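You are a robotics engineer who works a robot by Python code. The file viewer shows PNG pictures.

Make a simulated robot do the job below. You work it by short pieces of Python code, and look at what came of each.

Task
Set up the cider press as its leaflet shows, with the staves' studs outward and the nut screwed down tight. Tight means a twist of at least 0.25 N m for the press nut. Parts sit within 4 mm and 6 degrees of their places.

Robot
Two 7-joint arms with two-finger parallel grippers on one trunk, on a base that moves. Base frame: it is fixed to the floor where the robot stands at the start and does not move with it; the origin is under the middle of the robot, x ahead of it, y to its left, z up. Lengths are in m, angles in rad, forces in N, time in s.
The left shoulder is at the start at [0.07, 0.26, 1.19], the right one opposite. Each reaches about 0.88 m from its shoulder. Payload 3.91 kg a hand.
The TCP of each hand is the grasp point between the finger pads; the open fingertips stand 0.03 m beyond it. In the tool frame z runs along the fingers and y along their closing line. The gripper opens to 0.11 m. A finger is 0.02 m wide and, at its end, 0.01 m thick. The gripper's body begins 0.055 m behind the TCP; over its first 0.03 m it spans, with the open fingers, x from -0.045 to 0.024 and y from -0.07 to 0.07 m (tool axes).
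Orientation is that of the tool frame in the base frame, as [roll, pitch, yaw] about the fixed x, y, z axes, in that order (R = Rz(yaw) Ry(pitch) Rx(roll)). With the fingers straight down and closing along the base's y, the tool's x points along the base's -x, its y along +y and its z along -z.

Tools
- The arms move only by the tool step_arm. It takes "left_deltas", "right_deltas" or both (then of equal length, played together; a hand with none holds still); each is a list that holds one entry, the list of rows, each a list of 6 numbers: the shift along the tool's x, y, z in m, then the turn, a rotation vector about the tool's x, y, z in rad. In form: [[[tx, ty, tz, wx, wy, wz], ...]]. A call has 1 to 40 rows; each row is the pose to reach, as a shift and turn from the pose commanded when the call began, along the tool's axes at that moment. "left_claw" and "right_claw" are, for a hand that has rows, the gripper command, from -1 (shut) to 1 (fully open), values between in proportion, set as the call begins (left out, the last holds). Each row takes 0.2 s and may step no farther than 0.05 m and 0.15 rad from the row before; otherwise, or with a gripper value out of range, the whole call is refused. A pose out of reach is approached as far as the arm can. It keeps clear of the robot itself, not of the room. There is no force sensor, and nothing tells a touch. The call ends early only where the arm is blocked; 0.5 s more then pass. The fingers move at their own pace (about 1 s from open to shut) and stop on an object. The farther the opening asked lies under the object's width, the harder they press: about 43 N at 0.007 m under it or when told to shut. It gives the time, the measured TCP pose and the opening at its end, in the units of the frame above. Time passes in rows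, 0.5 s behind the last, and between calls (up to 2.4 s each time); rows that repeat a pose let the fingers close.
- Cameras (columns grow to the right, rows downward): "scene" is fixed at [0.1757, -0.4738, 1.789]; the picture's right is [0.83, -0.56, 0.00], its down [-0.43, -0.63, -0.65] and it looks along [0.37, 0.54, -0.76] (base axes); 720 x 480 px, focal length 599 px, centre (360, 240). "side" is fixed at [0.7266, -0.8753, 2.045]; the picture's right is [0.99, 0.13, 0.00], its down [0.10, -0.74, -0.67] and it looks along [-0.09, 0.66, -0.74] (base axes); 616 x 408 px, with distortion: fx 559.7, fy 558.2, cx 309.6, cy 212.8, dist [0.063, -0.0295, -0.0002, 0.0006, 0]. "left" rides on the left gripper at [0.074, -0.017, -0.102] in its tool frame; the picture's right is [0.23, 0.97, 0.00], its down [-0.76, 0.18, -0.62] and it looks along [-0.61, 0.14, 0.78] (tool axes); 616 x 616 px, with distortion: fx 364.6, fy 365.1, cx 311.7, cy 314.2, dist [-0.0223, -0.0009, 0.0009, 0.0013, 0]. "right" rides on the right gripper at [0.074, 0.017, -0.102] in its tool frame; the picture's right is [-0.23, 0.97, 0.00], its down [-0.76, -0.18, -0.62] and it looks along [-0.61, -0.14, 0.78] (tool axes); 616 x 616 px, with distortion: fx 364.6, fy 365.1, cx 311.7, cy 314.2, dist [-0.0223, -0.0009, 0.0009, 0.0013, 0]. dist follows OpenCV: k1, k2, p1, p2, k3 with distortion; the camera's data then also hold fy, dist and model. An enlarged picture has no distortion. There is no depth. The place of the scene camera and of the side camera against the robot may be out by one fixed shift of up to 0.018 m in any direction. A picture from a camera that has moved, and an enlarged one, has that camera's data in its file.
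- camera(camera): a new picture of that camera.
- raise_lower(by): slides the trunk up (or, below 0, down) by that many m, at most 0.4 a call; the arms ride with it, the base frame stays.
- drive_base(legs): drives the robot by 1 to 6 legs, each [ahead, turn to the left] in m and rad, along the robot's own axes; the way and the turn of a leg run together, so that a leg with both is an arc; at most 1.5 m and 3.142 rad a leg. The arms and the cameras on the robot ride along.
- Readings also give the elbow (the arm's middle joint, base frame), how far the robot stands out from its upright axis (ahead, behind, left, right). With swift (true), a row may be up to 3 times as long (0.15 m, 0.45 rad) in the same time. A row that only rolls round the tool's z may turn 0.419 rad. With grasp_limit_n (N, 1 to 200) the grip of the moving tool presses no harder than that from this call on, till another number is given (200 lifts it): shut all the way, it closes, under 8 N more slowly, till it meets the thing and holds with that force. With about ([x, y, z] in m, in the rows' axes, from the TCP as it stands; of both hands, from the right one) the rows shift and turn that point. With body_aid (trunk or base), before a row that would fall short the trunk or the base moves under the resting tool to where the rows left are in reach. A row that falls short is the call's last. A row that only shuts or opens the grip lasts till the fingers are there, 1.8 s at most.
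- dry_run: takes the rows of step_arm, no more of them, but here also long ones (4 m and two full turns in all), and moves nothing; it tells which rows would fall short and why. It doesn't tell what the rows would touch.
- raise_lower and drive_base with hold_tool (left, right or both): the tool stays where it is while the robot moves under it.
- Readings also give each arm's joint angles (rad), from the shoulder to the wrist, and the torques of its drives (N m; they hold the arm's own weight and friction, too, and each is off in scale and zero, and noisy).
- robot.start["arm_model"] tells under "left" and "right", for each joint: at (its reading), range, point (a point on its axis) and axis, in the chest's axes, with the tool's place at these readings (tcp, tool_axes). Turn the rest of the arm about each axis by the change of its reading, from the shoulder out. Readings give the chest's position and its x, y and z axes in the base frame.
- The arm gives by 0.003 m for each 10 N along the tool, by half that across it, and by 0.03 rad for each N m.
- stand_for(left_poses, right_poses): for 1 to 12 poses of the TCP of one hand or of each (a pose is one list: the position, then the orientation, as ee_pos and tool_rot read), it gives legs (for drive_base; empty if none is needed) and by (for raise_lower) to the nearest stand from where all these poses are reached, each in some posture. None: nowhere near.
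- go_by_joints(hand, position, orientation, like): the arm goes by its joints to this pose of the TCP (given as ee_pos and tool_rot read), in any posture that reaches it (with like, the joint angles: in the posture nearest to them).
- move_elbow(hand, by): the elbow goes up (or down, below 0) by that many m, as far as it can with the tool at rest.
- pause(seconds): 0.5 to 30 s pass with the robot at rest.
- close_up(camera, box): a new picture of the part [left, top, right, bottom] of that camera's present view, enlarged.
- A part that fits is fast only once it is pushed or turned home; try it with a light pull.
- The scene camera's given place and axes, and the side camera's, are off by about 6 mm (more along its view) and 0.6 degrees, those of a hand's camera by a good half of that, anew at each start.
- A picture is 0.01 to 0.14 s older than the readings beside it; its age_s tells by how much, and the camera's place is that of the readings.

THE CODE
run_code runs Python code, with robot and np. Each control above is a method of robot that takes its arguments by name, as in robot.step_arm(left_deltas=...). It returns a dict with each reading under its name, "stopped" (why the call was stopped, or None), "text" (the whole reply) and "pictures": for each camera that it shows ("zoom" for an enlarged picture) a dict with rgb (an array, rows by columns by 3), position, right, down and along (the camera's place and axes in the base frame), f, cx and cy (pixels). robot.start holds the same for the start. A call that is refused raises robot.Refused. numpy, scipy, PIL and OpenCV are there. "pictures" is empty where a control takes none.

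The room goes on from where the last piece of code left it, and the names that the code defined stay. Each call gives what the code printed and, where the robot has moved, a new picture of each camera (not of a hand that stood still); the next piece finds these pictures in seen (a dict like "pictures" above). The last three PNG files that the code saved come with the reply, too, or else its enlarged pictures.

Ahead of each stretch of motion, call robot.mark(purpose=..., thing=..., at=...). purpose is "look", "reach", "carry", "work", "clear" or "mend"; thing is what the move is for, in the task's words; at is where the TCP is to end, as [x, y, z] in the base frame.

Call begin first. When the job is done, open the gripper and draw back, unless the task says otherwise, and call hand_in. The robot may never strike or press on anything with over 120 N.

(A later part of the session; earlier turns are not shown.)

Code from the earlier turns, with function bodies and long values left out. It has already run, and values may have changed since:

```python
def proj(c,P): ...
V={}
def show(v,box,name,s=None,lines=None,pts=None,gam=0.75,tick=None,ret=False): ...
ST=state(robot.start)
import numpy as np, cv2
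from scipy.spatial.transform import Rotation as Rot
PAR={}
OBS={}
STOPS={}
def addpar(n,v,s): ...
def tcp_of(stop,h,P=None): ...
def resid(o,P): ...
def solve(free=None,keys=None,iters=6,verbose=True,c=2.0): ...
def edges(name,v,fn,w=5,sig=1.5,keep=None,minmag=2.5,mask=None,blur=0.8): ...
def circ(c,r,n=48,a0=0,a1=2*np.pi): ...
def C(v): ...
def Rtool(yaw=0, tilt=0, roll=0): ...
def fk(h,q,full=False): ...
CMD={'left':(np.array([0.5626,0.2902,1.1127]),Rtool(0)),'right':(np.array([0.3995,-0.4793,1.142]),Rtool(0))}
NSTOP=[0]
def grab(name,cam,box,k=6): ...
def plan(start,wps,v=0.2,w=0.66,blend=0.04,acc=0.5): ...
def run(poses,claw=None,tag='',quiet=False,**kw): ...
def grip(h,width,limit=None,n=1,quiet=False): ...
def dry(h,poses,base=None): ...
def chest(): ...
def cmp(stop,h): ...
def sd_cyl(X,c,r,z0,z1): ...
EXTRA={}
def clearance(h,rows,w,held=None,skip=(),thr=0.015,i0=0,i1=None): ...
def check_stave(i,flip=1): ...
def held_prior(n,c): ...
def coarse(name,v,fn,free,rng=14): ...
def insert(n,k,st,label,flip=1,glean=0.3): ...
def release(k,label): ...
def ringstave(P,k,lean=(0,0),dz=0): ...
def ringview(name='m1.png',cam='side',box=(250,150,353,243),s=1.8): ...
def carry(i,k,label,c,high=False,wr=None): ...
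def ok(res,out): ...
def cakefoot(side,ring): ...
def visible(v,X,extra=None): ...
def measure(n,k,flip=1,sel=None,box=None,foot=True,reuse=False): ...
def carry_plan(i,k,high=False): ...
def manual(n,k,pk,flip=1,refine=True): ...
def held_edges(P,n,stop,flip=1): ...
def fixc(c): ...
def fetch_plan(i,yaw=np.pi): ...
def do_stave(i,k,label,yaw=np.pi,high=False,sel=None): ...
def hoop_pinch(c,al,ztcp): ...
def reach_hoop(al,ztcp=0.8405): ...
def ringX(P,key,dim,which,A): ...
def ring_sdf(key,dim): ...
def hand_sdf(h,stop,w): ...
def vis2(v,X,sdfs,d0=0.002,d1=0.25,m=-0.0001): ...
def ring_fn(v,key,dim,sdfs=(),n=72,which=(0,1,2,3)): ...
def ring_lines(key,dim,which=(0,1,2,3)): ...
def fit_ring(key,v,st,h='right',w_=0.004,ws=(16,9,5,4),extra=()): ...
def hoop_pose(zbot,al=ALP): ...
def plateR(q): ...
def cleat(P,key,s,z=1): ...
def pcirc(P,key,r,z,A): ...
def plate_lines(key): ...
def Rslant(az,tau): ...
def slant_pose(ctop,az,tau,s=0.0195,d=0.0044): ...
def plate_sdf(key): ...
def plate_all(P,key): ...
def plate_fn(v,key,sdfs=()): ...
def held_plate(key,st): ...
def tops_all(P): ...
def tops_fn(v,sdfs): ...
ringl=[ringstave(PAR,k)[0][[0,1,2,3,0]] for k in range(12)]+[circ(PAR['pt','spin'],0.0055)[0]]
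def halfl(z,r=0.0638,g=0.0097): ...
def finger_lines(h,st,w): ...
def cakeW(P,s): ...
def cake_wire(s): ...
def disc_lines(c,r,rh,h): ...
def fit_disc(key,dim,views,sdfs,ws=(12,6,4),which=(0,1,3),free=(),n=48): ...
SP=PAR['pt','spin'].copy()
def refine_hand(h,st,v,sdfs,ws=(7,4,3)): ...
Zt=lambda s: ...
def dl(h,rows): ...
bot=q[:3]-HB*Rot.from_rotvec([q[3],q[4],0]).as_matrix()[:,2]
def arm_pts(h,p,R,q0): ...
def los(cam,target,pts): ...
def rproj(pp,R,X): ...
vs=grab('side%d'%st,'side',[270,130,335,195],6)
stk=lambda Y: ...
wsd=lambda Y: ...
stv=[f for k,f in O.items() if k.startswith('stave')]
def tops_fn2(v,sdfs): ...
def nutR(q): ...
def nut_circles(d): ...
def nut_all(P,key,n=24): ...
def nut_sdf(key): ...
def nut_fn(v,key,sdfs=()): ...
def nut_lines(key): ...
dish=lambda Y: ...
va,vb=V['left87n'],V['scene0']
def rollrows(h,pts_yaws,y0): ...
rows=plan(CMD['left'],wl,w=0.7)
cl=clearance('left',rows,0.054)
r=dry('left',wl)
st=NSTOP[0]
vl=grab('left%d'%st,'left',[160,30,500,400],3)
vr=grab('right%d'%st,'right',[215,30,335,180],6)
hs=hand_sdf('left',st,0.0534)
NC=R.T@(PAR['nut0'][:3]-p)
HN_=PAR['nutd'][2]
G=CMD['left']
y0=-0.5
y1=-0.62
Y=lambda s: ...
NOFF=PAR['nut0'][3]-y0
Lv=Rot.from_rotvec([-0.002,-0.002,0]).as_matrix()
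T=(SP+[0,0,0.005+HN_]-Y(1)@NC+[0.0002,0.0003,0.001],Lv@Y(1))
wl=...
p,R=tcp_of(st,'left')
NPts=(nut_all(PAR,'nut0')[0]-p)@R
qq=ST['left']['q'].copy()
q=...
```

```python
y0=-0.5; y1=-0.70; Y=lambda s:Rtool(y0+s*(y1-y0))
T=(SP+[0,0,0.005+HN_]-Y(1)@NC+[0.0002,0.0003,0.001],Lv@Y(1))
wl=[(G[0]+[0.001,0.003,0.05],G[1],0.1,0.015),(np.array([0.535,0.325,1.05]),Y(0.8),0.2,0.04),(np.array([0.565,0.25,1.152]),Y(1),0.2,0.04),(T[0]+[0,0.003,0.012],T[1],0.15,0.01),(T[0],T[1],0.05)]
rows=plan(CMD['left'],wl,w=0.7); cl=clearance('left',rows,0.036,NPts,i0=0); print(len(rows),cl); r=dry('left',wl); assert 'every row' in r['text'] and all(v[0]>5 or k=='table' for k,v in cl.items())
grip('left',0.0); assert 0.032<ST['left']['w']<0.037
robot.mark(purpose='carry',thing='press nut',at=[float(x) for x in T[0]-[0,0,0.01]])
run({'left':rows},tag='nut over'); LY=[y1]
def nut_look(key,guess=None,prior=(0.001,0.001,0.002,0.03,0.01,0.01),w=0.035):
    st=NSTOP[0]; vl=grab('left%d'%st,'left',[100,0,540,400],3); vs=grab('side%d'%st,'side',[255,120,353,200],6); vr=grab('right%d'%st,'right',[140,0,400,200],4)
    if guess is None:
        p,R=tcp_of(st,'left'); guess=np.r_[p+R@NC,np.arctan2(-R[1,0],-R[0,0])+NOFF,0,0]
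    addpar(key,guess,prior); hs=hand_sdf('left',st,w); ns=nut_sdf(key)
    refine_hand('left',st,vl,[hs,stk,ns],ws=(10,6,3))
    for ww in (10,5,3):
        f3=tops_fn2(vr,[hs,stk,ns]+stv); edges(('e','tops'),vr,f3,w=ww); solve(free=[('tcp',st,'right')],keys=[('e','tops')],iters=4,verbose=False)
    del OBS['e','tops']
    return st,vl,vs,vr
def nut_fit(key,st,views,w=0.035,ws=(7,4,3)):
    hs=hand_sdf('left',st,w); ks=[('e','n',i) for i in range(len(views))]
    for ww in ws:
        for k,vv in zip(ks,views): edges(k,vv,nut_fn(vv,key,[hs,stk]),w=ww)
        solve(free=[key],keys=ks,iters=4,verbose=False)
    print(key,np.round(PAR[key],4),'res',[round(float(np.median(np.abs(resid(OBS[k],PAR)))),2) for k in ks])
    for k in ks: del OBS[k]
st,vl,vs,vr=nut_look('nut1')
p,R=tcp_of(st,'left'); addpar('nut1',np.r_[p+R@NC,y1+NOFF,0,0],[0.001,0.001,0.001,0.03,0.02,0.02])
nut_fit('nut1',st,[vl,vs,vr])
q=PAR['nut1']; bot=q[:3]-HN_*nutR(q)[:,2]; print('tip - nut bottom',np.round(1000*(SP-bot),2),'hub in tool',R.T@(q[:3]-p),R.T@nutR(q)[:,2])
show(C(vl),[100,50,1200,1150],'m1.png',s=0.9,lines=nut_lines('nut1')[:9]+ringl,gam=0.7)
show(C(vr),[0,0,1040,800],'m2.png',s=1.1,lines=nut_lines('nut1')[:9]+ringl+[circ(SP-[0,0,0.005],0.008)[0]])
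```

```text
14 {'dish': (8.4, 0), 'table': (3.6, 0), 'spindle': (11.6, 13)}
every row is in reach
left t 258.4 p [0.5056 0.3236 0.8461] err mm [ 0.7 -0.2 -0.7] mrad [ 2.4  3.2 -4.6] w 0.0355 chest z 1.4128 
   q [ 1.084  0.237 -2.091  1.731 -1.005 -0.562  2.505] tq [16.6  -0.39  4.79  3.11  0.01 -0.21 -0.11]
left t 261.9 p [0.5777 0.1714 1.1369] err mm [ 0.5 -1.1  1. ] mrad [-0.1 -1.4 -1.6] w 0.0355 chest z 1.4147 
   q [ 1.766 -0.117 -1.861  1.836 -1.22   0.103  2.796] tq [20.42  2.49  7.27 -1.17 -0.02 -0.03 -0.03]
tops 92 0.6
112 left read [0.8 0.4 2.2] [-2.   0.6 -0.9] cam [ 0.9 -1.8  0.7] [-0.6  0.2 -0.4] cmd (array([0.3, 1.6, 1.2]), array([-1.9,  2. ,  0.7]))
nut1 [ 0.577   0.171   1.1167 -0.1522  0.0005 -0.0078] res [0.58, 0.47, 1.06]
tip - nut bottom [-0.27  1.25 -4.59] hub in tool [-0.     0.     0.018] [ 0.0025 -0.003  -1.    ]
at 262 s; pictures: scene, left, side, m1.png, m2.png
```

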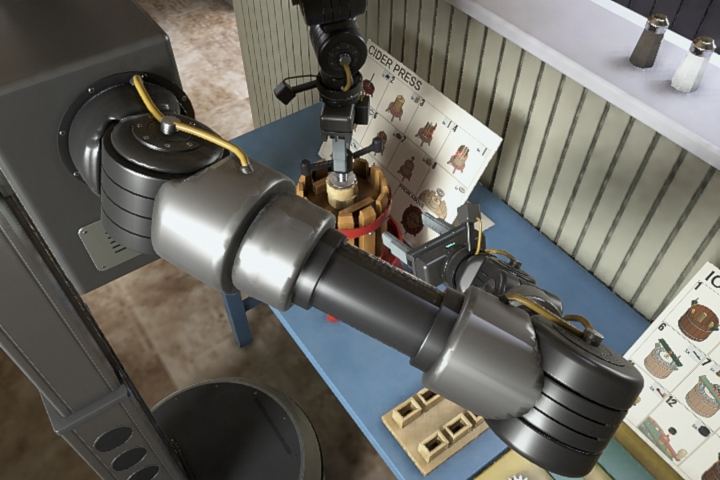

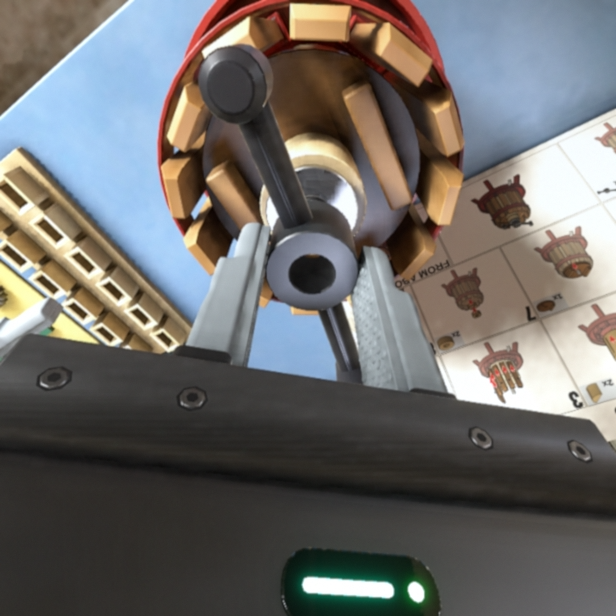

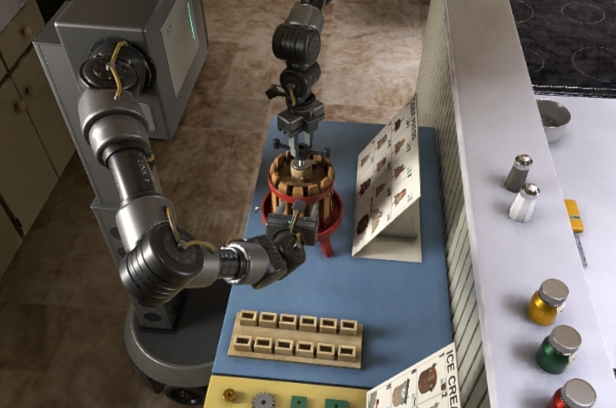

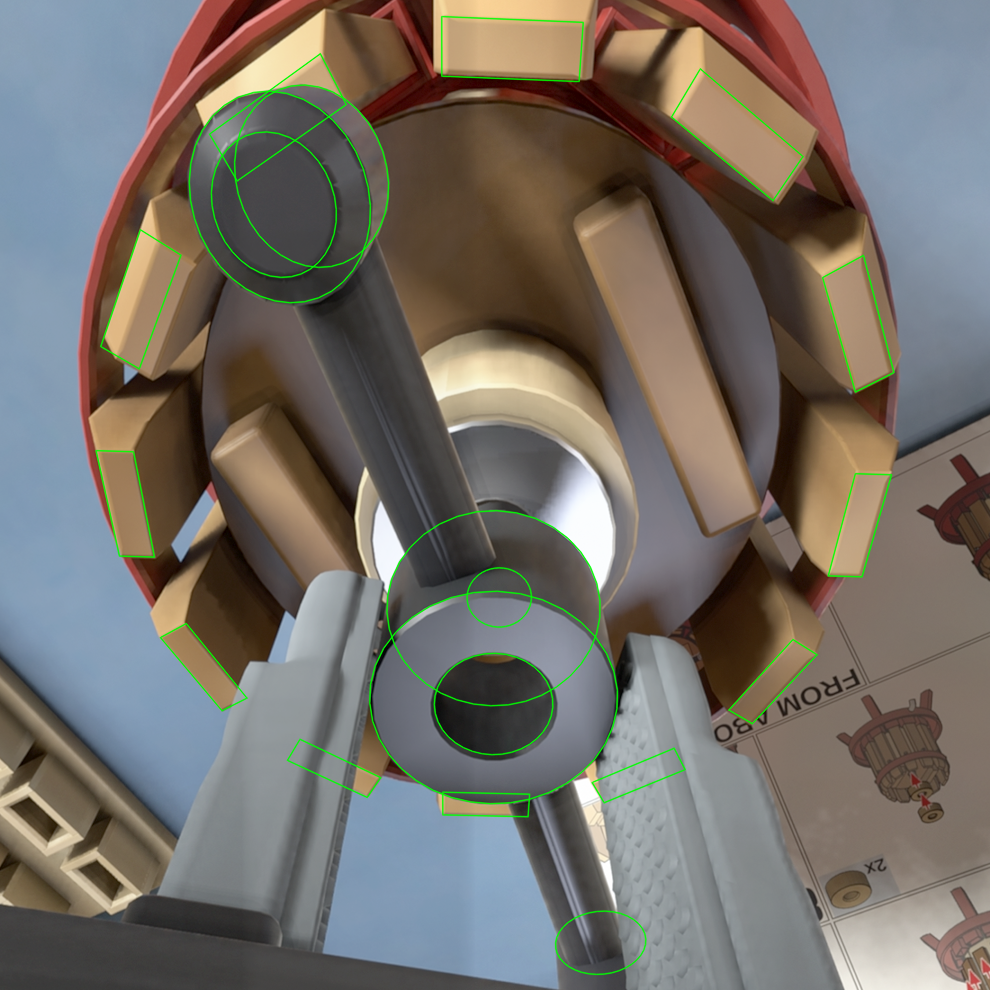

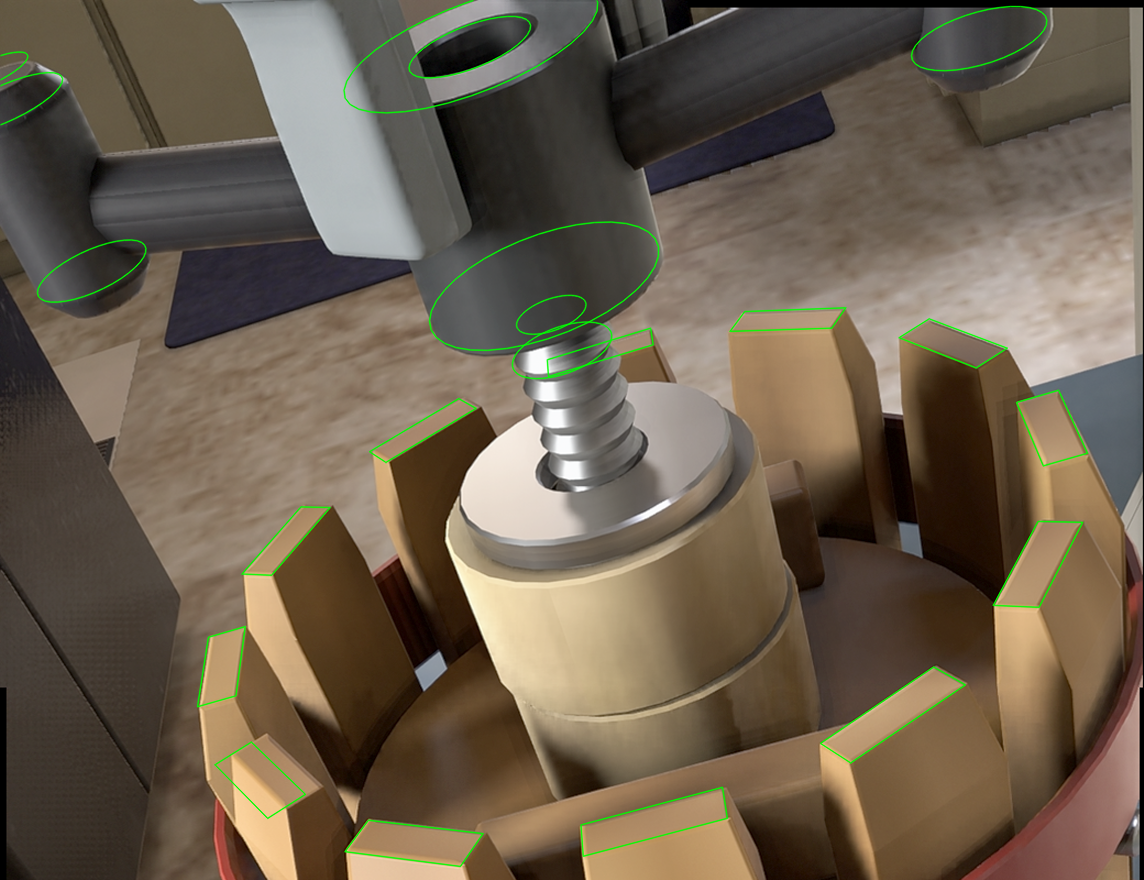

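```python
p0,R0=CMD['left']; R1=Rot.from_rotvec([-0.0005,0.006,0]).as_matrix()@R0
pb=p0+R0@[0,0,0.0465]+[-0.0002,0.0012,0]; pc=pb-R1@[0,0,0.0465]; z_read0=ST['left']['p'][2]; zb0=bot[2]
run({'left':[(pc+[0,0,z],R1) for z in (-0.001,-0.003,-0.0055,-0.008,-0.0105)]},tag='nut on')
def nut_side(name='m2.png',key=None,box=(170,0,370,170)):
    st=NSTOP[0]; vr=grab('right%d'%st,'right',list(box),5)
    show(C(vr),[0,0,1000,850],name,s=1.1,lines=(nut_lines(key)[:3] if key else [])+ringl); return vr
print('nut bottom by readings',zb0+ST['left']['p'][2]-z_read0,'commanded',zb0-0.0105)
vr=nut_side()
```

```text
left t 263.2 p [0.5784 0.1726 1.1272] err mm [ 1.1 -1.2  1.8] mrad [-0.6  2.5 -1.6] w 0.0353 chest z 1.4147 
   q [ 1.749 -0.113 -1.871  1.827 -1.213  0.098  2.78 ] tq [18.17  0.9   4.45 -1.08 -0.87 -0.11  0.05]
nut bottom by readings 1.0790067928749307 commanded 1.0774539154296479
at 263 s; pictures: scene, left, side, m2.png
```

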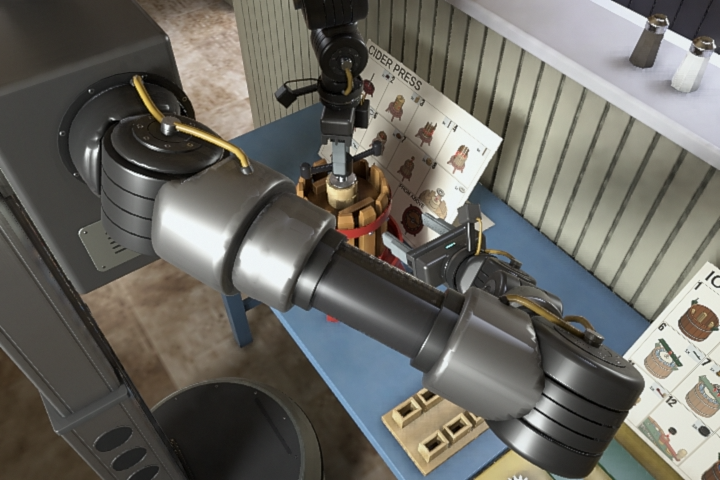

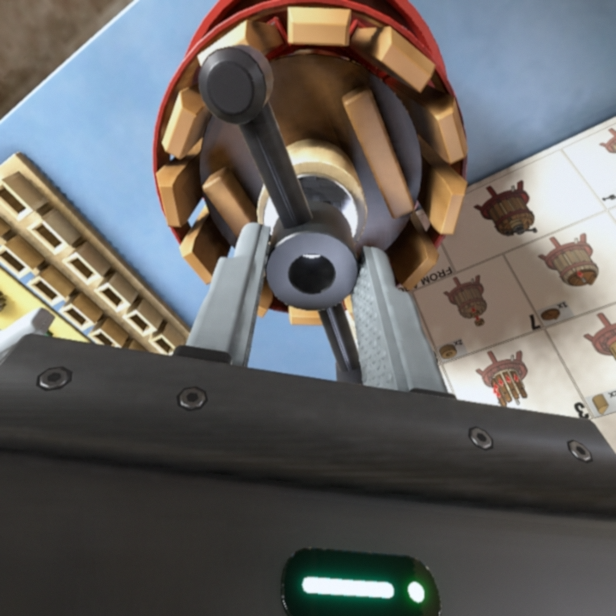

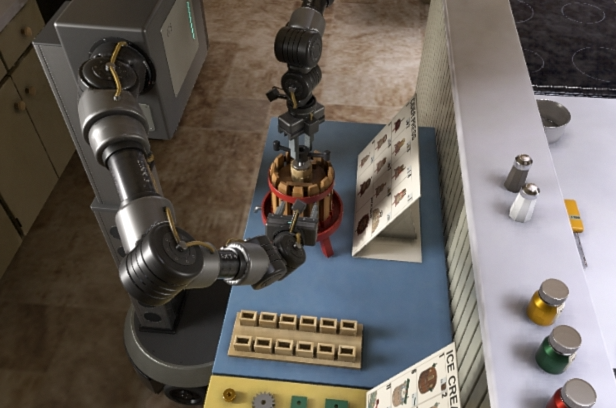

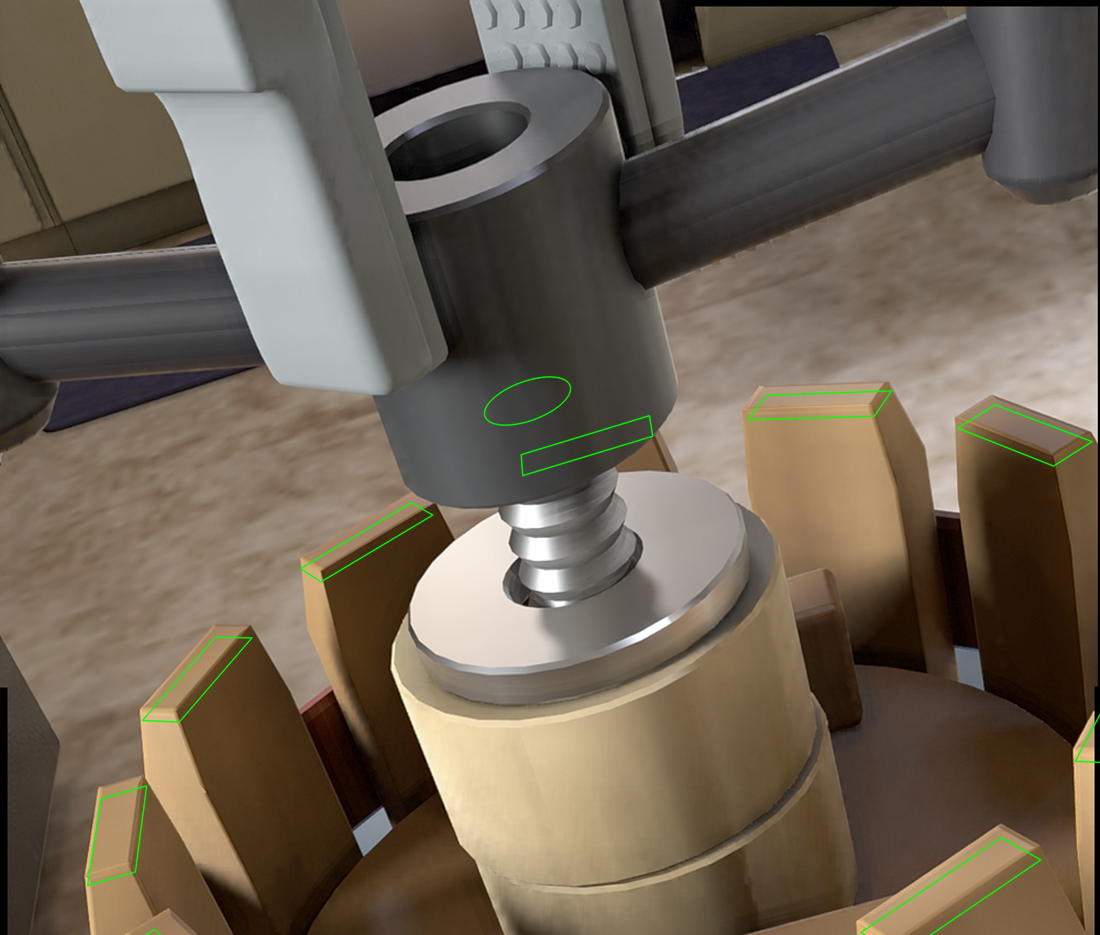

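```python
def wrench(h,q,dtq):
    ch=chest(); Rc=Rot.from_euler('z',ch[3]).as_matrix(); P,Rt,ax,pts=fk(h,np.array(q,float),full=True)
    J=np.cross(ax,P-pts); F=np.linalg.lstsq(J[:6]/np.array([0.5,0.6,0.3,0.25,0.12,0.12])[:,None],-np.array(dtq)[:6]/np.array([0.5,0.6,0.3,0.25,0.12,0.12]),rcond=None)[0]; return Rc@F
print('force on the hand',wrench('left',ST['left']['q'],ST['left']['tq']-STOPS[112]['left']['tq']))
PITCH=0.004; SCREW=[]
def roll(angles,pitch=0.0,dz0=0.0,claw=None,tag='roll',**kw):
    # angles: cumulative turns about the tool's z (positive = clockwise from above)
    p0,R0=CMD['left']; rows=[(p0+R0[:,2]*(pitch*a/(2*np.pi)+dz0*min(1,(i+1)/2)),R0@Rot.from_rotvec([0,0,a]).as_matrix()) for i,a in enumerate(angles)]
    run({'left':rows},None if claw is None else {'left':claw},tag=tag,**kw); LY[0]-=angles[-1]
def ramp(total,vmax,acc=0.14):
    s=np.sign(total); T=abs(total)
    for n in range(1,41):
        v=np.minimum(vmax,acc*np.minimum(np.arange(1,n+1),np.arange(n,0,-1)))
        if v.sum()>=T-1e-9: return list(s*np.cumsum(v*T/v.sum()))
def hub_height(key,st=None,yaw=None,z=None):
    st=NSTOP[0]; vr=grab('right%d'%st,'right',[170,0,370,200],5); vs=grab('side%d'%st,'side',[255,120,353,200],6)
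    p,R=tcp_of(st,'left'); w=ST['left']['w']
    addpar(key,np.r_[SP[:2],p[2]-NC[2] if z is None else z,LY[0]+NOFF if yaw is None else yaw,0,0],[0.0005,0.0005,0.003,0.05,0.01,0.01]); hs=hand_sdf('left',st,w); ns=nut_sdf(key)
    PAR['tcp',st,'right'][:]=0
    for ww in (14,8,4):
        f3=tops_fn2(vr,[hs,stk,ns]+stv); edges(('e','tops'),vr,f3,w=ww); f4=ring_fn(vr,'b2p','blockd',[hs,ns,lambda Y:sd_cyl(Y,SP,0.0232,1.0586,1.063)]+stv,which=(1,),n=36); edges(('e','bl'),vr,f4,w=ww)
        solve(free=[('tcp',st,'right')],keys=[('e','tops'),('e','bl')],iters=4,verbose=False)
    del OBS['e','tops'],OBS['e','bl']
    nut_fit(key,st,[vr,vs],w=w,ws=(10,5,3))
    show(C(vr),[0,0,1000,1000],'m2.png',s=1.0,lines=nut_lines(key)[:9]+ringl[:-1]+ring_lines('b2p','blockd',(1,)),gam=0.7)
    print('nut bottom %.4f  yaw - hand yaw %.3f  hub top in tool z %.4f'%(PAR[key][2]-HN_,PAR[key][3]-LY[0],p[2]-PAR[key][2])); SCREW.append((LY[0],PAR[key].copy()))
    return vr,vs
hub_height('nut2')
robot.mark(purpose='work',thing='press nut',at=[float(x) for x in CMD['left'][0]-[0,0,0.004]])
roll(ramp(2.85,0.149,0.06),PITCH,tag='start thread')
print('force on the hand',wrench('left',ST['left']['q'],ST['left']['tq']-STOPS[112]['left']['tq']))
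_=hub_height('nut3')
```

```text
force on the hand [-1.0662 -2.456   7.9154]
nut2 [ 0.5773  0.172   1.1085 -0.1558  0.0004 -0.0022] res [0.9, 0.4]
nut bottom 1.0798  yaw - hand yaw 0.544  hub top in tool z 0.0187
left t 267.8 p [0.5782 0.171  1.125 ] err mm [ 0.9 -2.8  1.4] mrad [ 3.  -4.2 -5.6] w 0.0355 chest z 1.4158 
   q [ 1.948 -0.206 -2.135  1.861 -0.862  0.187  0.024] tq [16.89  2.27  4.34 -0.01 -0.02  0.53 -0.07]
force on the hand [ 1.3703 -1.4259 10.4701]
nut3 [ 0.5774  0.1724  1.1064 -2.9985  0.0044  0.0014] res [0.82, 0.45]
nut bottom 1.0776  yaw - hand yaw 0.552  hub top in tool z 0.0186
at 268 s; pictures: scene, left, side, m2.png
```

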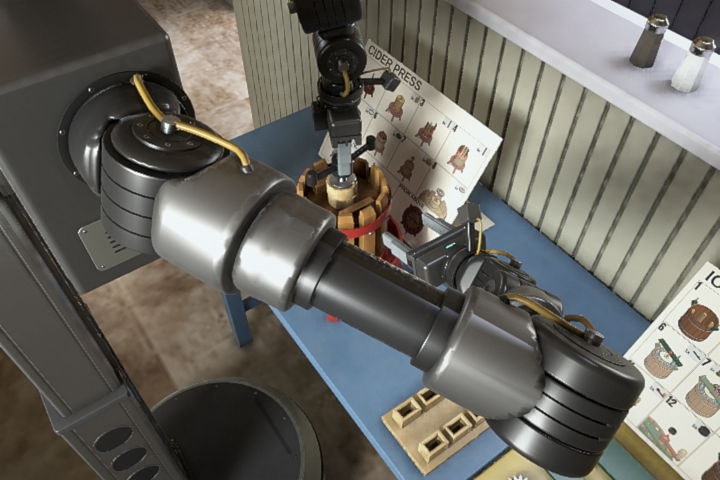

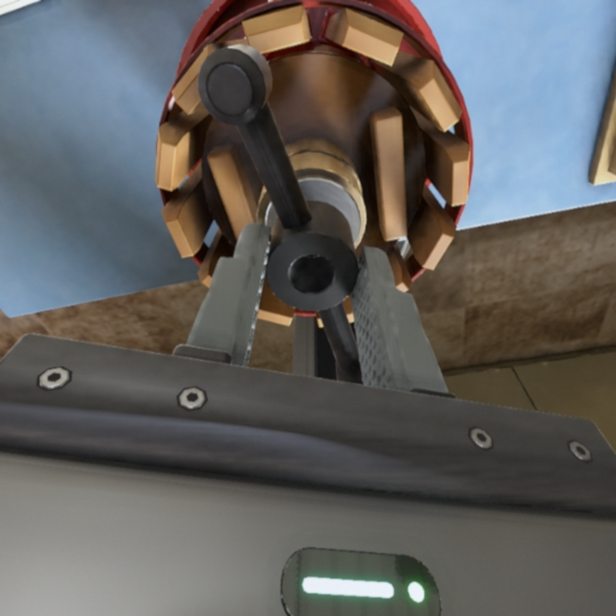

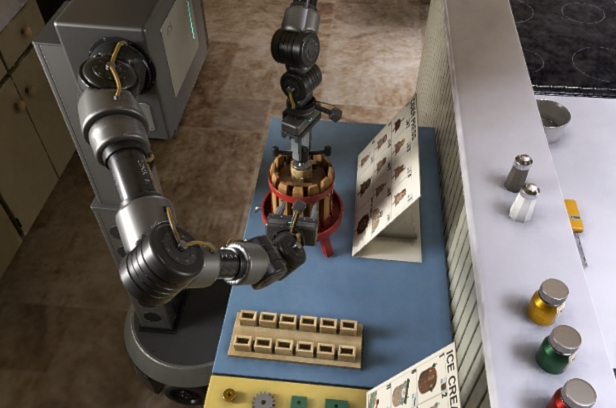

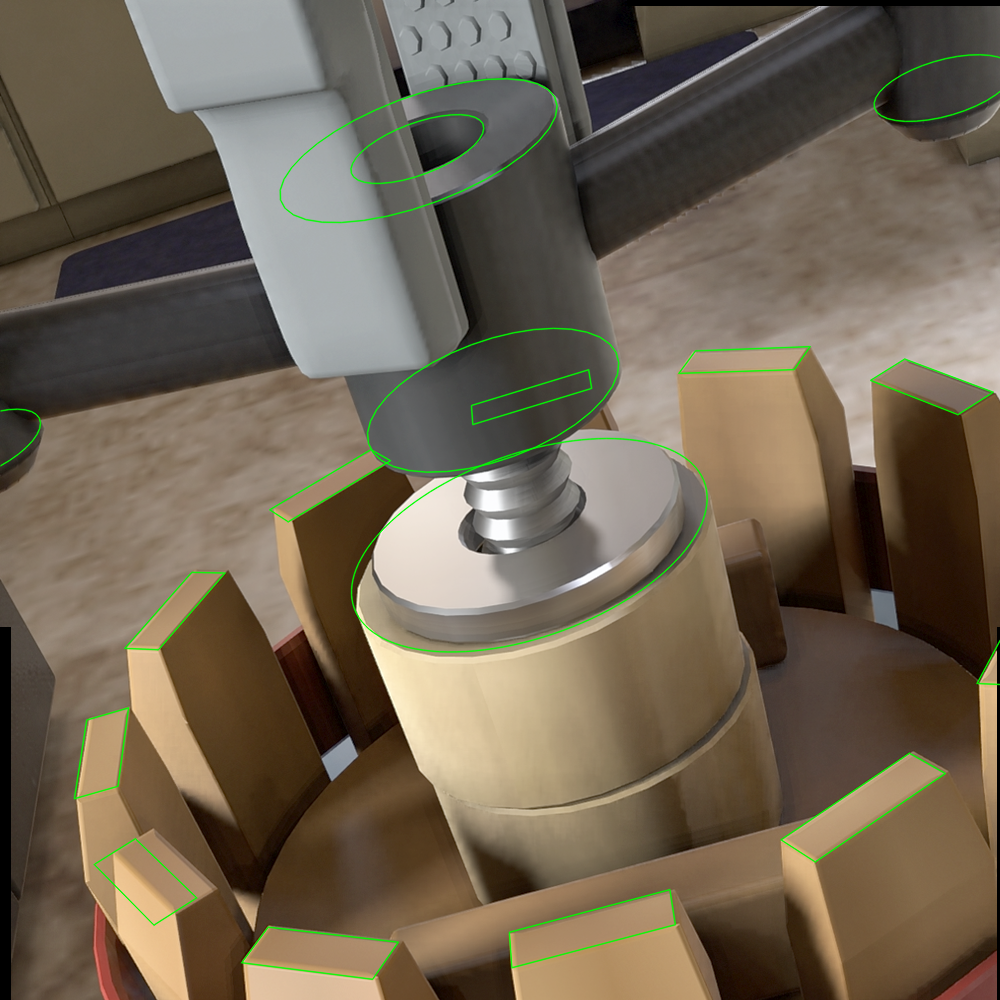

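```python
def helix(rows_spec,claw=None,tag='',**kw):
    # rows_spec: list of (cumulative turn, shift in the base frame)
    p0,R0=CMD['left']; rows=[(p0+np.array(d,float),R0@Rot.from_rotvec([0,0,a]).as_matrix()) for a,d in rows_spec]
    run({'left':rows},None if claw is None else {'left':claw},tag=tag,**kw); LY[0]-=rows_spec[-1][0]
def stroke(total,first=(0,0,0),last=(0,0,0),tag='stroke',vmax=0.41,**kw):
    a=ramp(total,vmax,0.14); f=np.array(first,float); l=np.array(last,float)
    helix([(x,f+(l if i==len(a)-1 else 0)) for i,x in enumerate(a)],tag=tag,**kw)
print(np.round(np.diff([0]+ramp(2.85,0.41)),3))
stroke(2.85,first=(0,-0.001,0),last=(0,0,-0.0005))
print('force on the hand',wrench('left',ST['left']['q'],ST['left']['tq']-STOPS[112]['left']['tq']),LY)
_=hub_height('nut4')
```

```text
[0.138 0.276 0.404 0.404 0.404 0.404 0.404 0.276 0.138]
left t 269.9 p [0.5766 0.1721 1.1223] err mm [-0.7 -0.7 -0.8] mrad [ 4.3 -2.2  1.2] w 0.0355 chest z 1.4134 
   q [ 1.979 -0.229 -2.178  1.866 -0.799  0.201 -2.801] tq [17.97  3.73  5.05 -0.9   0.19  0.25 -0.12]
force on the hand [ 0.0192 -0.2569  7.8293] [np.float64(-6.3999999999999995)]
nut4 [ 0.5773  0.173   1.1036 -5.8458 -0.008  -0.0048] res [0.64, 0.52]
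nut bottom 1.0749  yaw - hand yaw 0.554  hub top in tool z 0.0187
at 270 s; pictures: scene, left, side, m2.png
```

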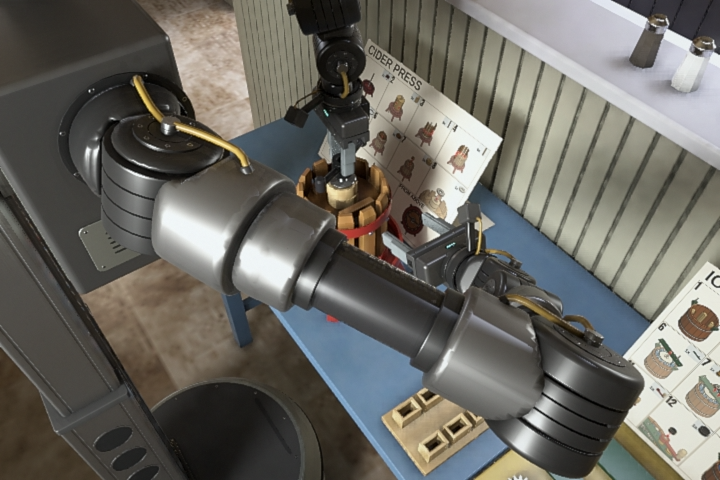

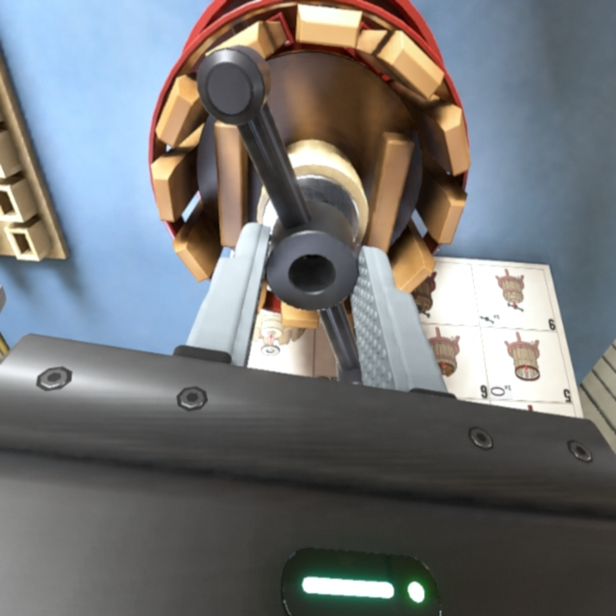

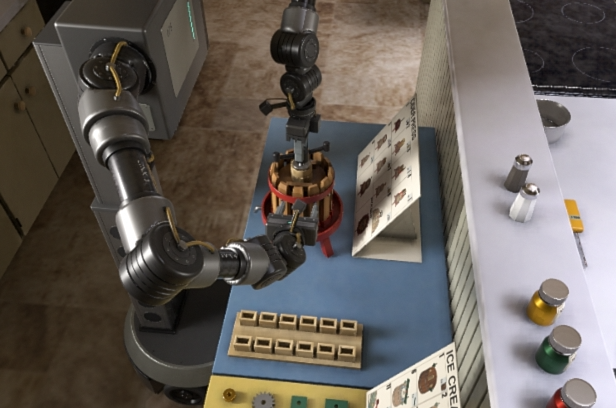

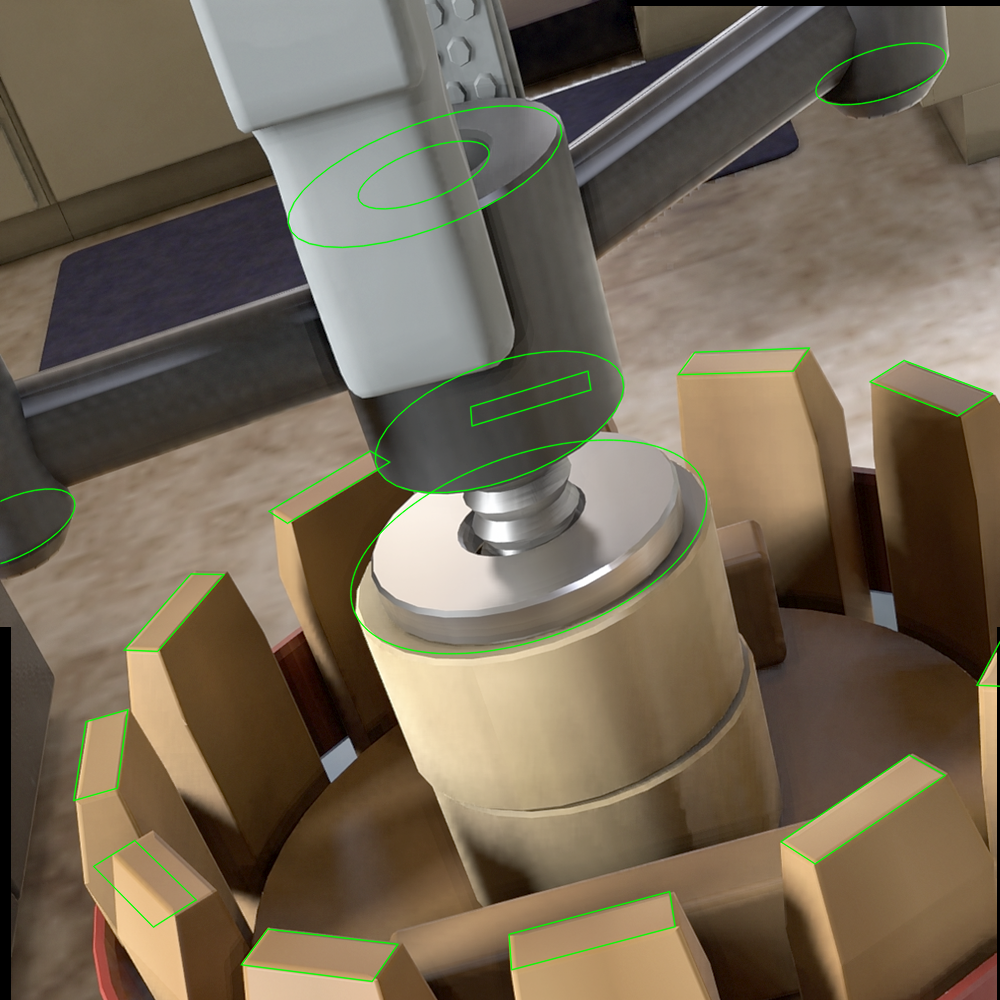

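```python
PITCH=0.0058
def rewind(to,dz=0.0,dxy=(0,0),lift=0.015):
    grip('left',0.05,quiet=True); assert ST['left']['w']>0.046
    tot=LY[0]-to; Z=np.array([0,0,1.]); d=np.r_[dxy,0]; s=np.sign(tot)
    spec=[(0,0.45*lift*Z),(s*0.05,0.85*lift*Z),(s*0.19,lift*Z+d)]
    mid=abs(tot)-0.19-0.17; n=int(np.ceil((mid-0.56)/0.41)); steps=np.r_[0.28,np.full(n,(mid-0.56)/n),0.28]
    spec+=[(s*(0.19+c),lift*Z+d) for c in np.cumsum(steps)]
    spec+=[(tot-s*0.04,0.85*lift*Z+d),(tot,(0.4*lift+0.6*dz)*Z+d),(tot,dz*Z+d)]
    helix(spec,tag='wind back')
th=PAR['nut4'][3]; to=th+np.pi+0.56; print('to',to)
robot.mark(purpose='reach',thing='press nut',at=[float(x) for x in CMD['left'][0]])
rewind(to,dz=-0.001)
NOFF=th+np.pi-LY[0]
st=NSTOP[0]; vl=grab('left%d'%st,'left',[160,30,500,400],3)
addpar('nut5',np.r_[SP[:2],PAR['nut4'][2],th,0,0],[0.002,0.002,0.001,0.1,0.01,0.01]); nut_fit('nut5',st,[vl],w=0.05,ws=(14,8,4))
p,R=tcp_of(st,'left'); print('hub in tool',R.T@(PAR['nut5'][:3]-p),'o',LY[0]-PAR['nut5'][3]-np.pi)
show(C(vl),[0,0,1020,1110],'m1.png',s=0.9,lines=nut_lines('nut5'),gam=0.6)
```

```text
to -2.1442322110468903
left t 274.6 p [0.5765 0.1709 1.1224] err mm [-0.8 -1.9  0.3] mrad [-1.7 -3.2  4.6] w 0.0502 chest z 1.4138 
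   q [ 1.763 -0.124 -1.901  1.834 -1.178  0.094  1.358] tq [18.68  1.98  6.52 -0.57 -0.05 -0.19 -0.13]
nut5 [ 0.5773  0.1717  1.1053 -5.8415  0.0057  0.0035] res [0.64]
hub in tool [0.0017 0.0011 0.0171] o 0.5556253048720574
at 275 s; pictures: scene, left, side, m1.png
```

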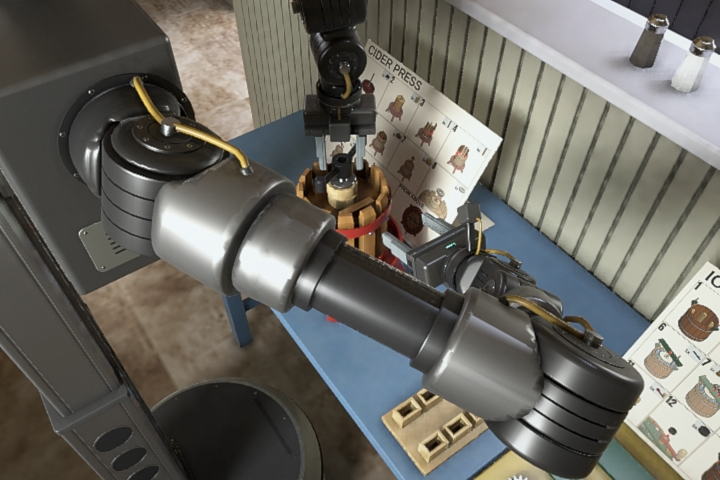

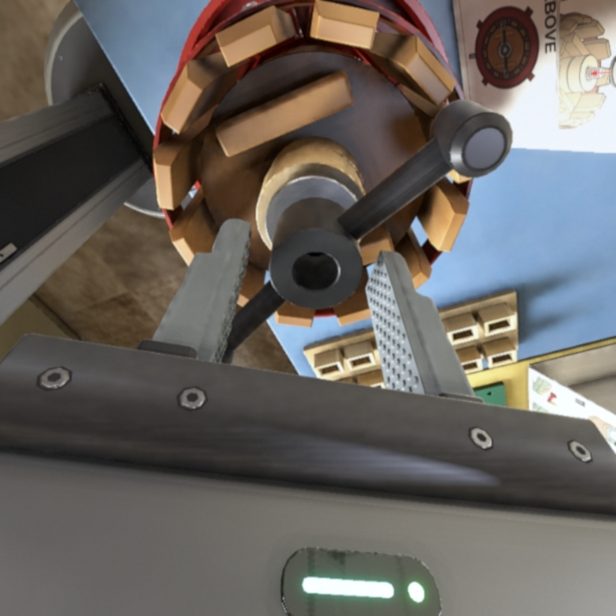

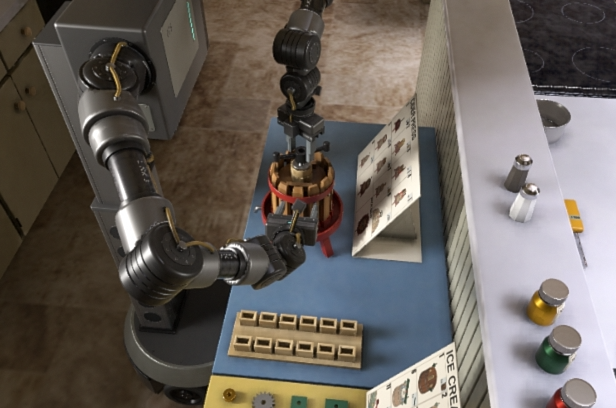

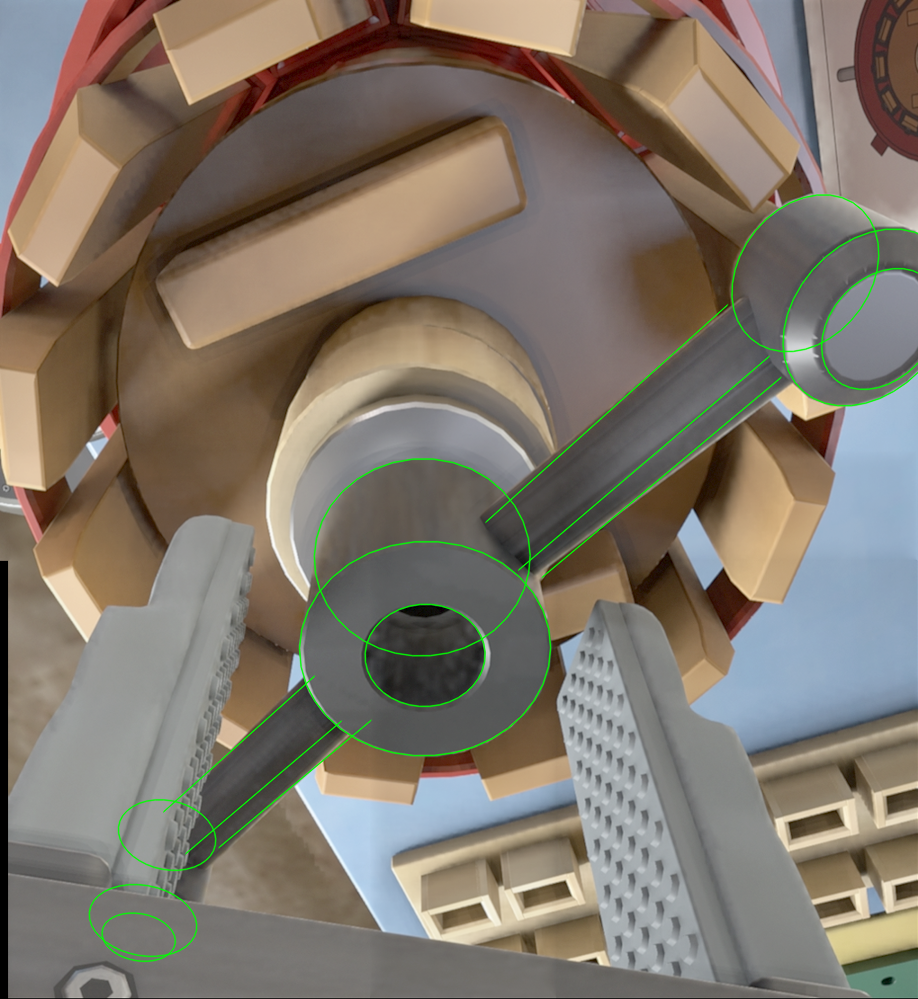

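```python
def take(dxy_tool,limit=None):
    p0,R0=CMD['left']; d=R0@np.r_[dxy_tool,0]; kw={} if limit is None else {'grasp_limit_n':limit}
    run({'left':[(p0+d,R0)]*2},{'left':0.0},tag='take hub',**kw); assert 0.032<ST['left']['w']<0.038
def screw(total,pitch=None,tag='stroke'):
    pitch=PITCH if pitch is None else pitch; dz=pitch*total/(2*np.pi); a=ramp(total,0.41,0.14); Z=np.array([0,0,-1.])
    try: helix([(x,Z*dz*x/total) for x in a],tag=tag); print('helical rows')
    except robot.Refused as e:
        print('refused:',str(e)[:150]); helix([(x,Z*dz*(1 if i==len(a)-1 else 0.5)) for i,x in enumerate(a)],tag=tag)
take([0.0012,0.0011])
robot.mark(purpose='work',thing='press nut',at=[float(x) for x in CMD['left'][0]-[0,0,0.004]])
screw(LY[0]+6.42)
print('force on the hand',wrench('left',ST['left']['q'],ST['left']['tq']-STOPS[112]['left']['tq']),LY)
_=hub_height('nut6')
```

```text
left t 275.3 p [0.5779 0.1718 1.1232] err mm [-0.9 -1.4  1.1] mrad [-0.3 -2.9  3.6] w 0.0353 chest z 1.4138 
   q [ 1.763 -0.122 -1.902  1.827 -1.178  0.096  1.349] tq [20.11  2.76  6.16 -1.12 -0.57 -0.49 -0.01]
left t 278.3 p [0.5772 0.1707 1.1201] err mm [-1.6 -2.5  2. ] mrad [ 3.5 -1.1  0.2] w 0.0353 chest z 1.4165 
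   q [ 1.962 -0.227 -2.182  1.855 -0.803  0.192 -2.833] tq [17.14  3.31  2.71 -1.5  -0.58 -0.37 -0.13]
helical rows
force on the hand [-3.7966 -1.4395 14.5079] [np.float64(-6.42)]
nut6 [ 0.5773  0.1721  1.1018 -6.9758 -0.0004  0.0017] res [0.78, 0.47]
nut bottom 1.0730  yaw - hand yaw -0.556  hub top in tool z 0.0183
at 278 s; pictures: scene, left, side, m2.png
```

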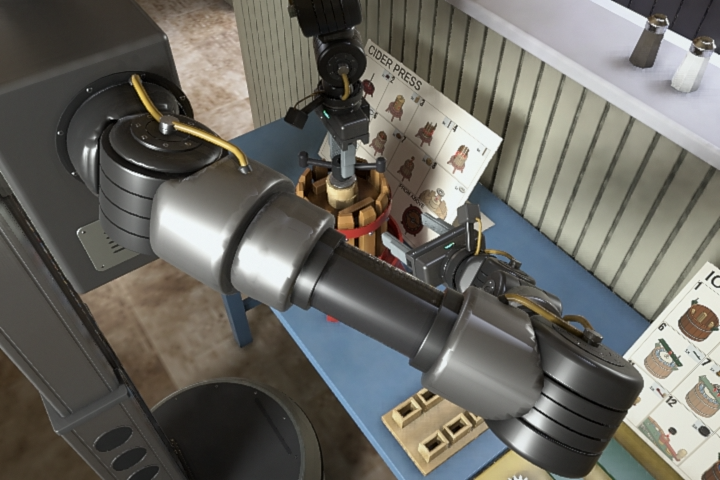

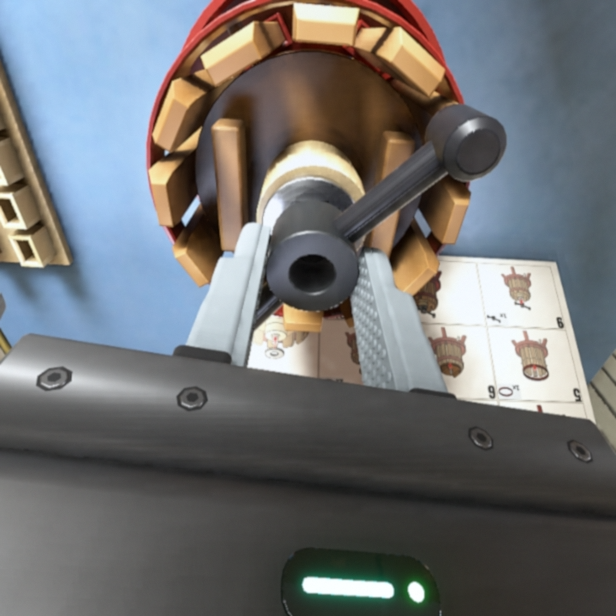

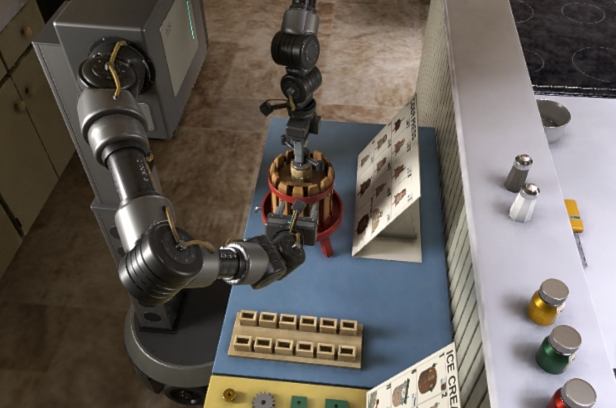

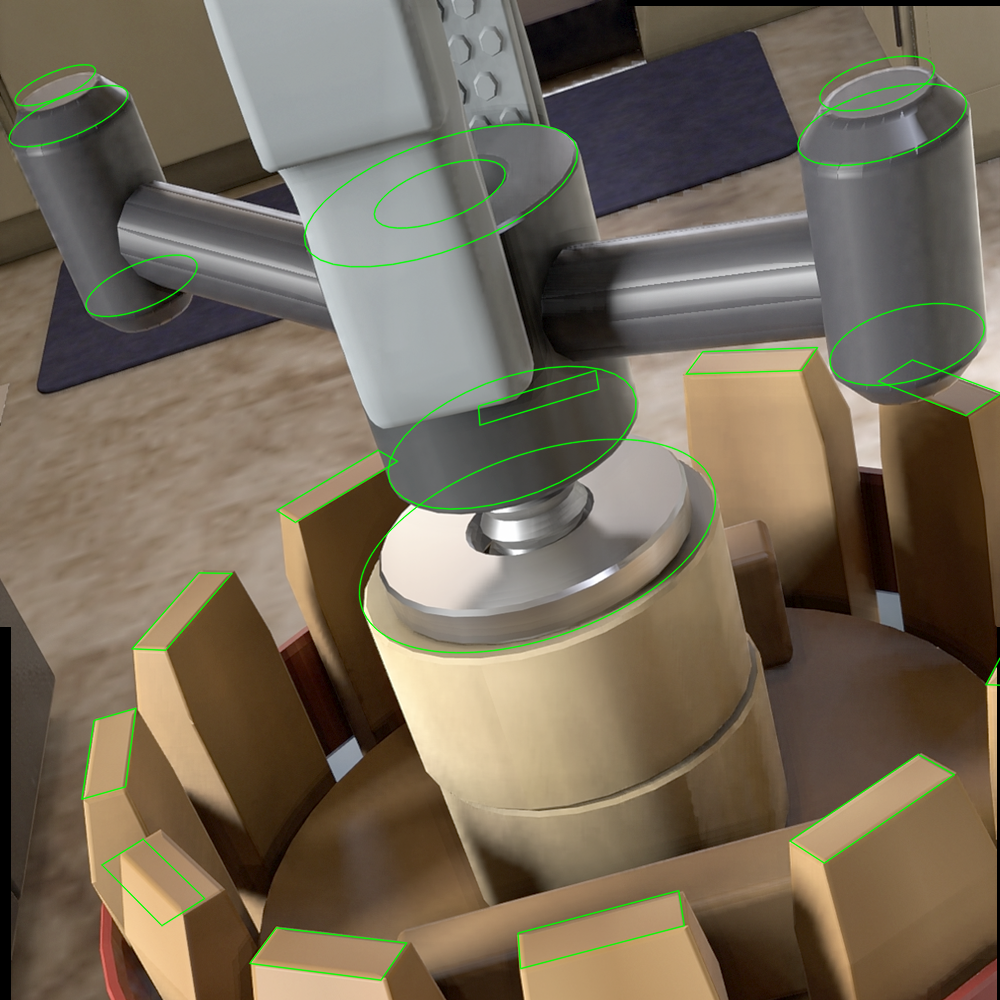

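```python
sk=[k for k in V if k.startswith('side') and k[4:].isdigit() and int(k[4:])>=112]; print(sk)
def patch(v,X,half=60):
    c=proj(C(v),np.array([X]))[0]; return cv2.getRectSubPix(cv2.cvtColor(v['rgb'],cv2.COLOR_RGB2GRAY).astype(np.float32),(2*half,2*half),(float(c[0]),float(c[1])))
def press_shift(k0,k1,pts=None):
    out=[]
    for X in pts or ([0.545,0.11,1.03],[0.625,0.12,1.03]):
        a,b=patch(V[k0],X,50),patch(V[k1],X,50); w=cv2.createHanningWindow((100,100),cv2.CV_32F); out.append(np.round(np.array(cv2.phaseCorrelate(a,b,w)[0])/2.4,2))
    return out
for k in sk[1:]: print(k,'shift mm',press_shift(sk[0],k))
st=NSTOP[0]; vr=V['right%d'%st]; vs=V['side%d'%st]
addpar('w3',np.r_[0.5765,0.1715,1.0625,0,0],[0.001,0.001,0.002,0.003,0.003])
fn=fit_disc('w3','washd',[vr,vs],[nut_sdf('nut6'),hand_sdf('left',st,0.0353),lambda Y:sd_cyl(Y,SP,0.008,1.0,1.083),lambda Y:sd_cyl(Y,SP,0.026,1.0,1.058)],ws=(8,5,3),which=(0,1,3))
show(C(vr),[330,330,760,700],'m1.png',s=2.6,pts=fn(PAR)[0],lines=[circ(np.r_[SP[:2],z],0.0179)[0] for z in(1.0725,1.063)],gam=0.7)
```

```text
['side112', 'side113', 'side114', 'side115', 'side119']
side113 shift mm [array([ 0., -0.]), array([0., 0.])]
side114 shift mm [array([-0.01,  0.01]), array([ 0.01, -0.  ])]
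side115 shift mm [array([0.  , 0.03]), array([0.02, 0.  ])]
side119 shift mm [array([0.  , 0.01]), array([ 0.02, -0.04])]
w3 [0.5765 0.1729 1.0612 0.0075 0.0015] [0.0089 0.0229 0.0037] res [0.73, 0.36]
at 278 s; pictures: m1.png
```

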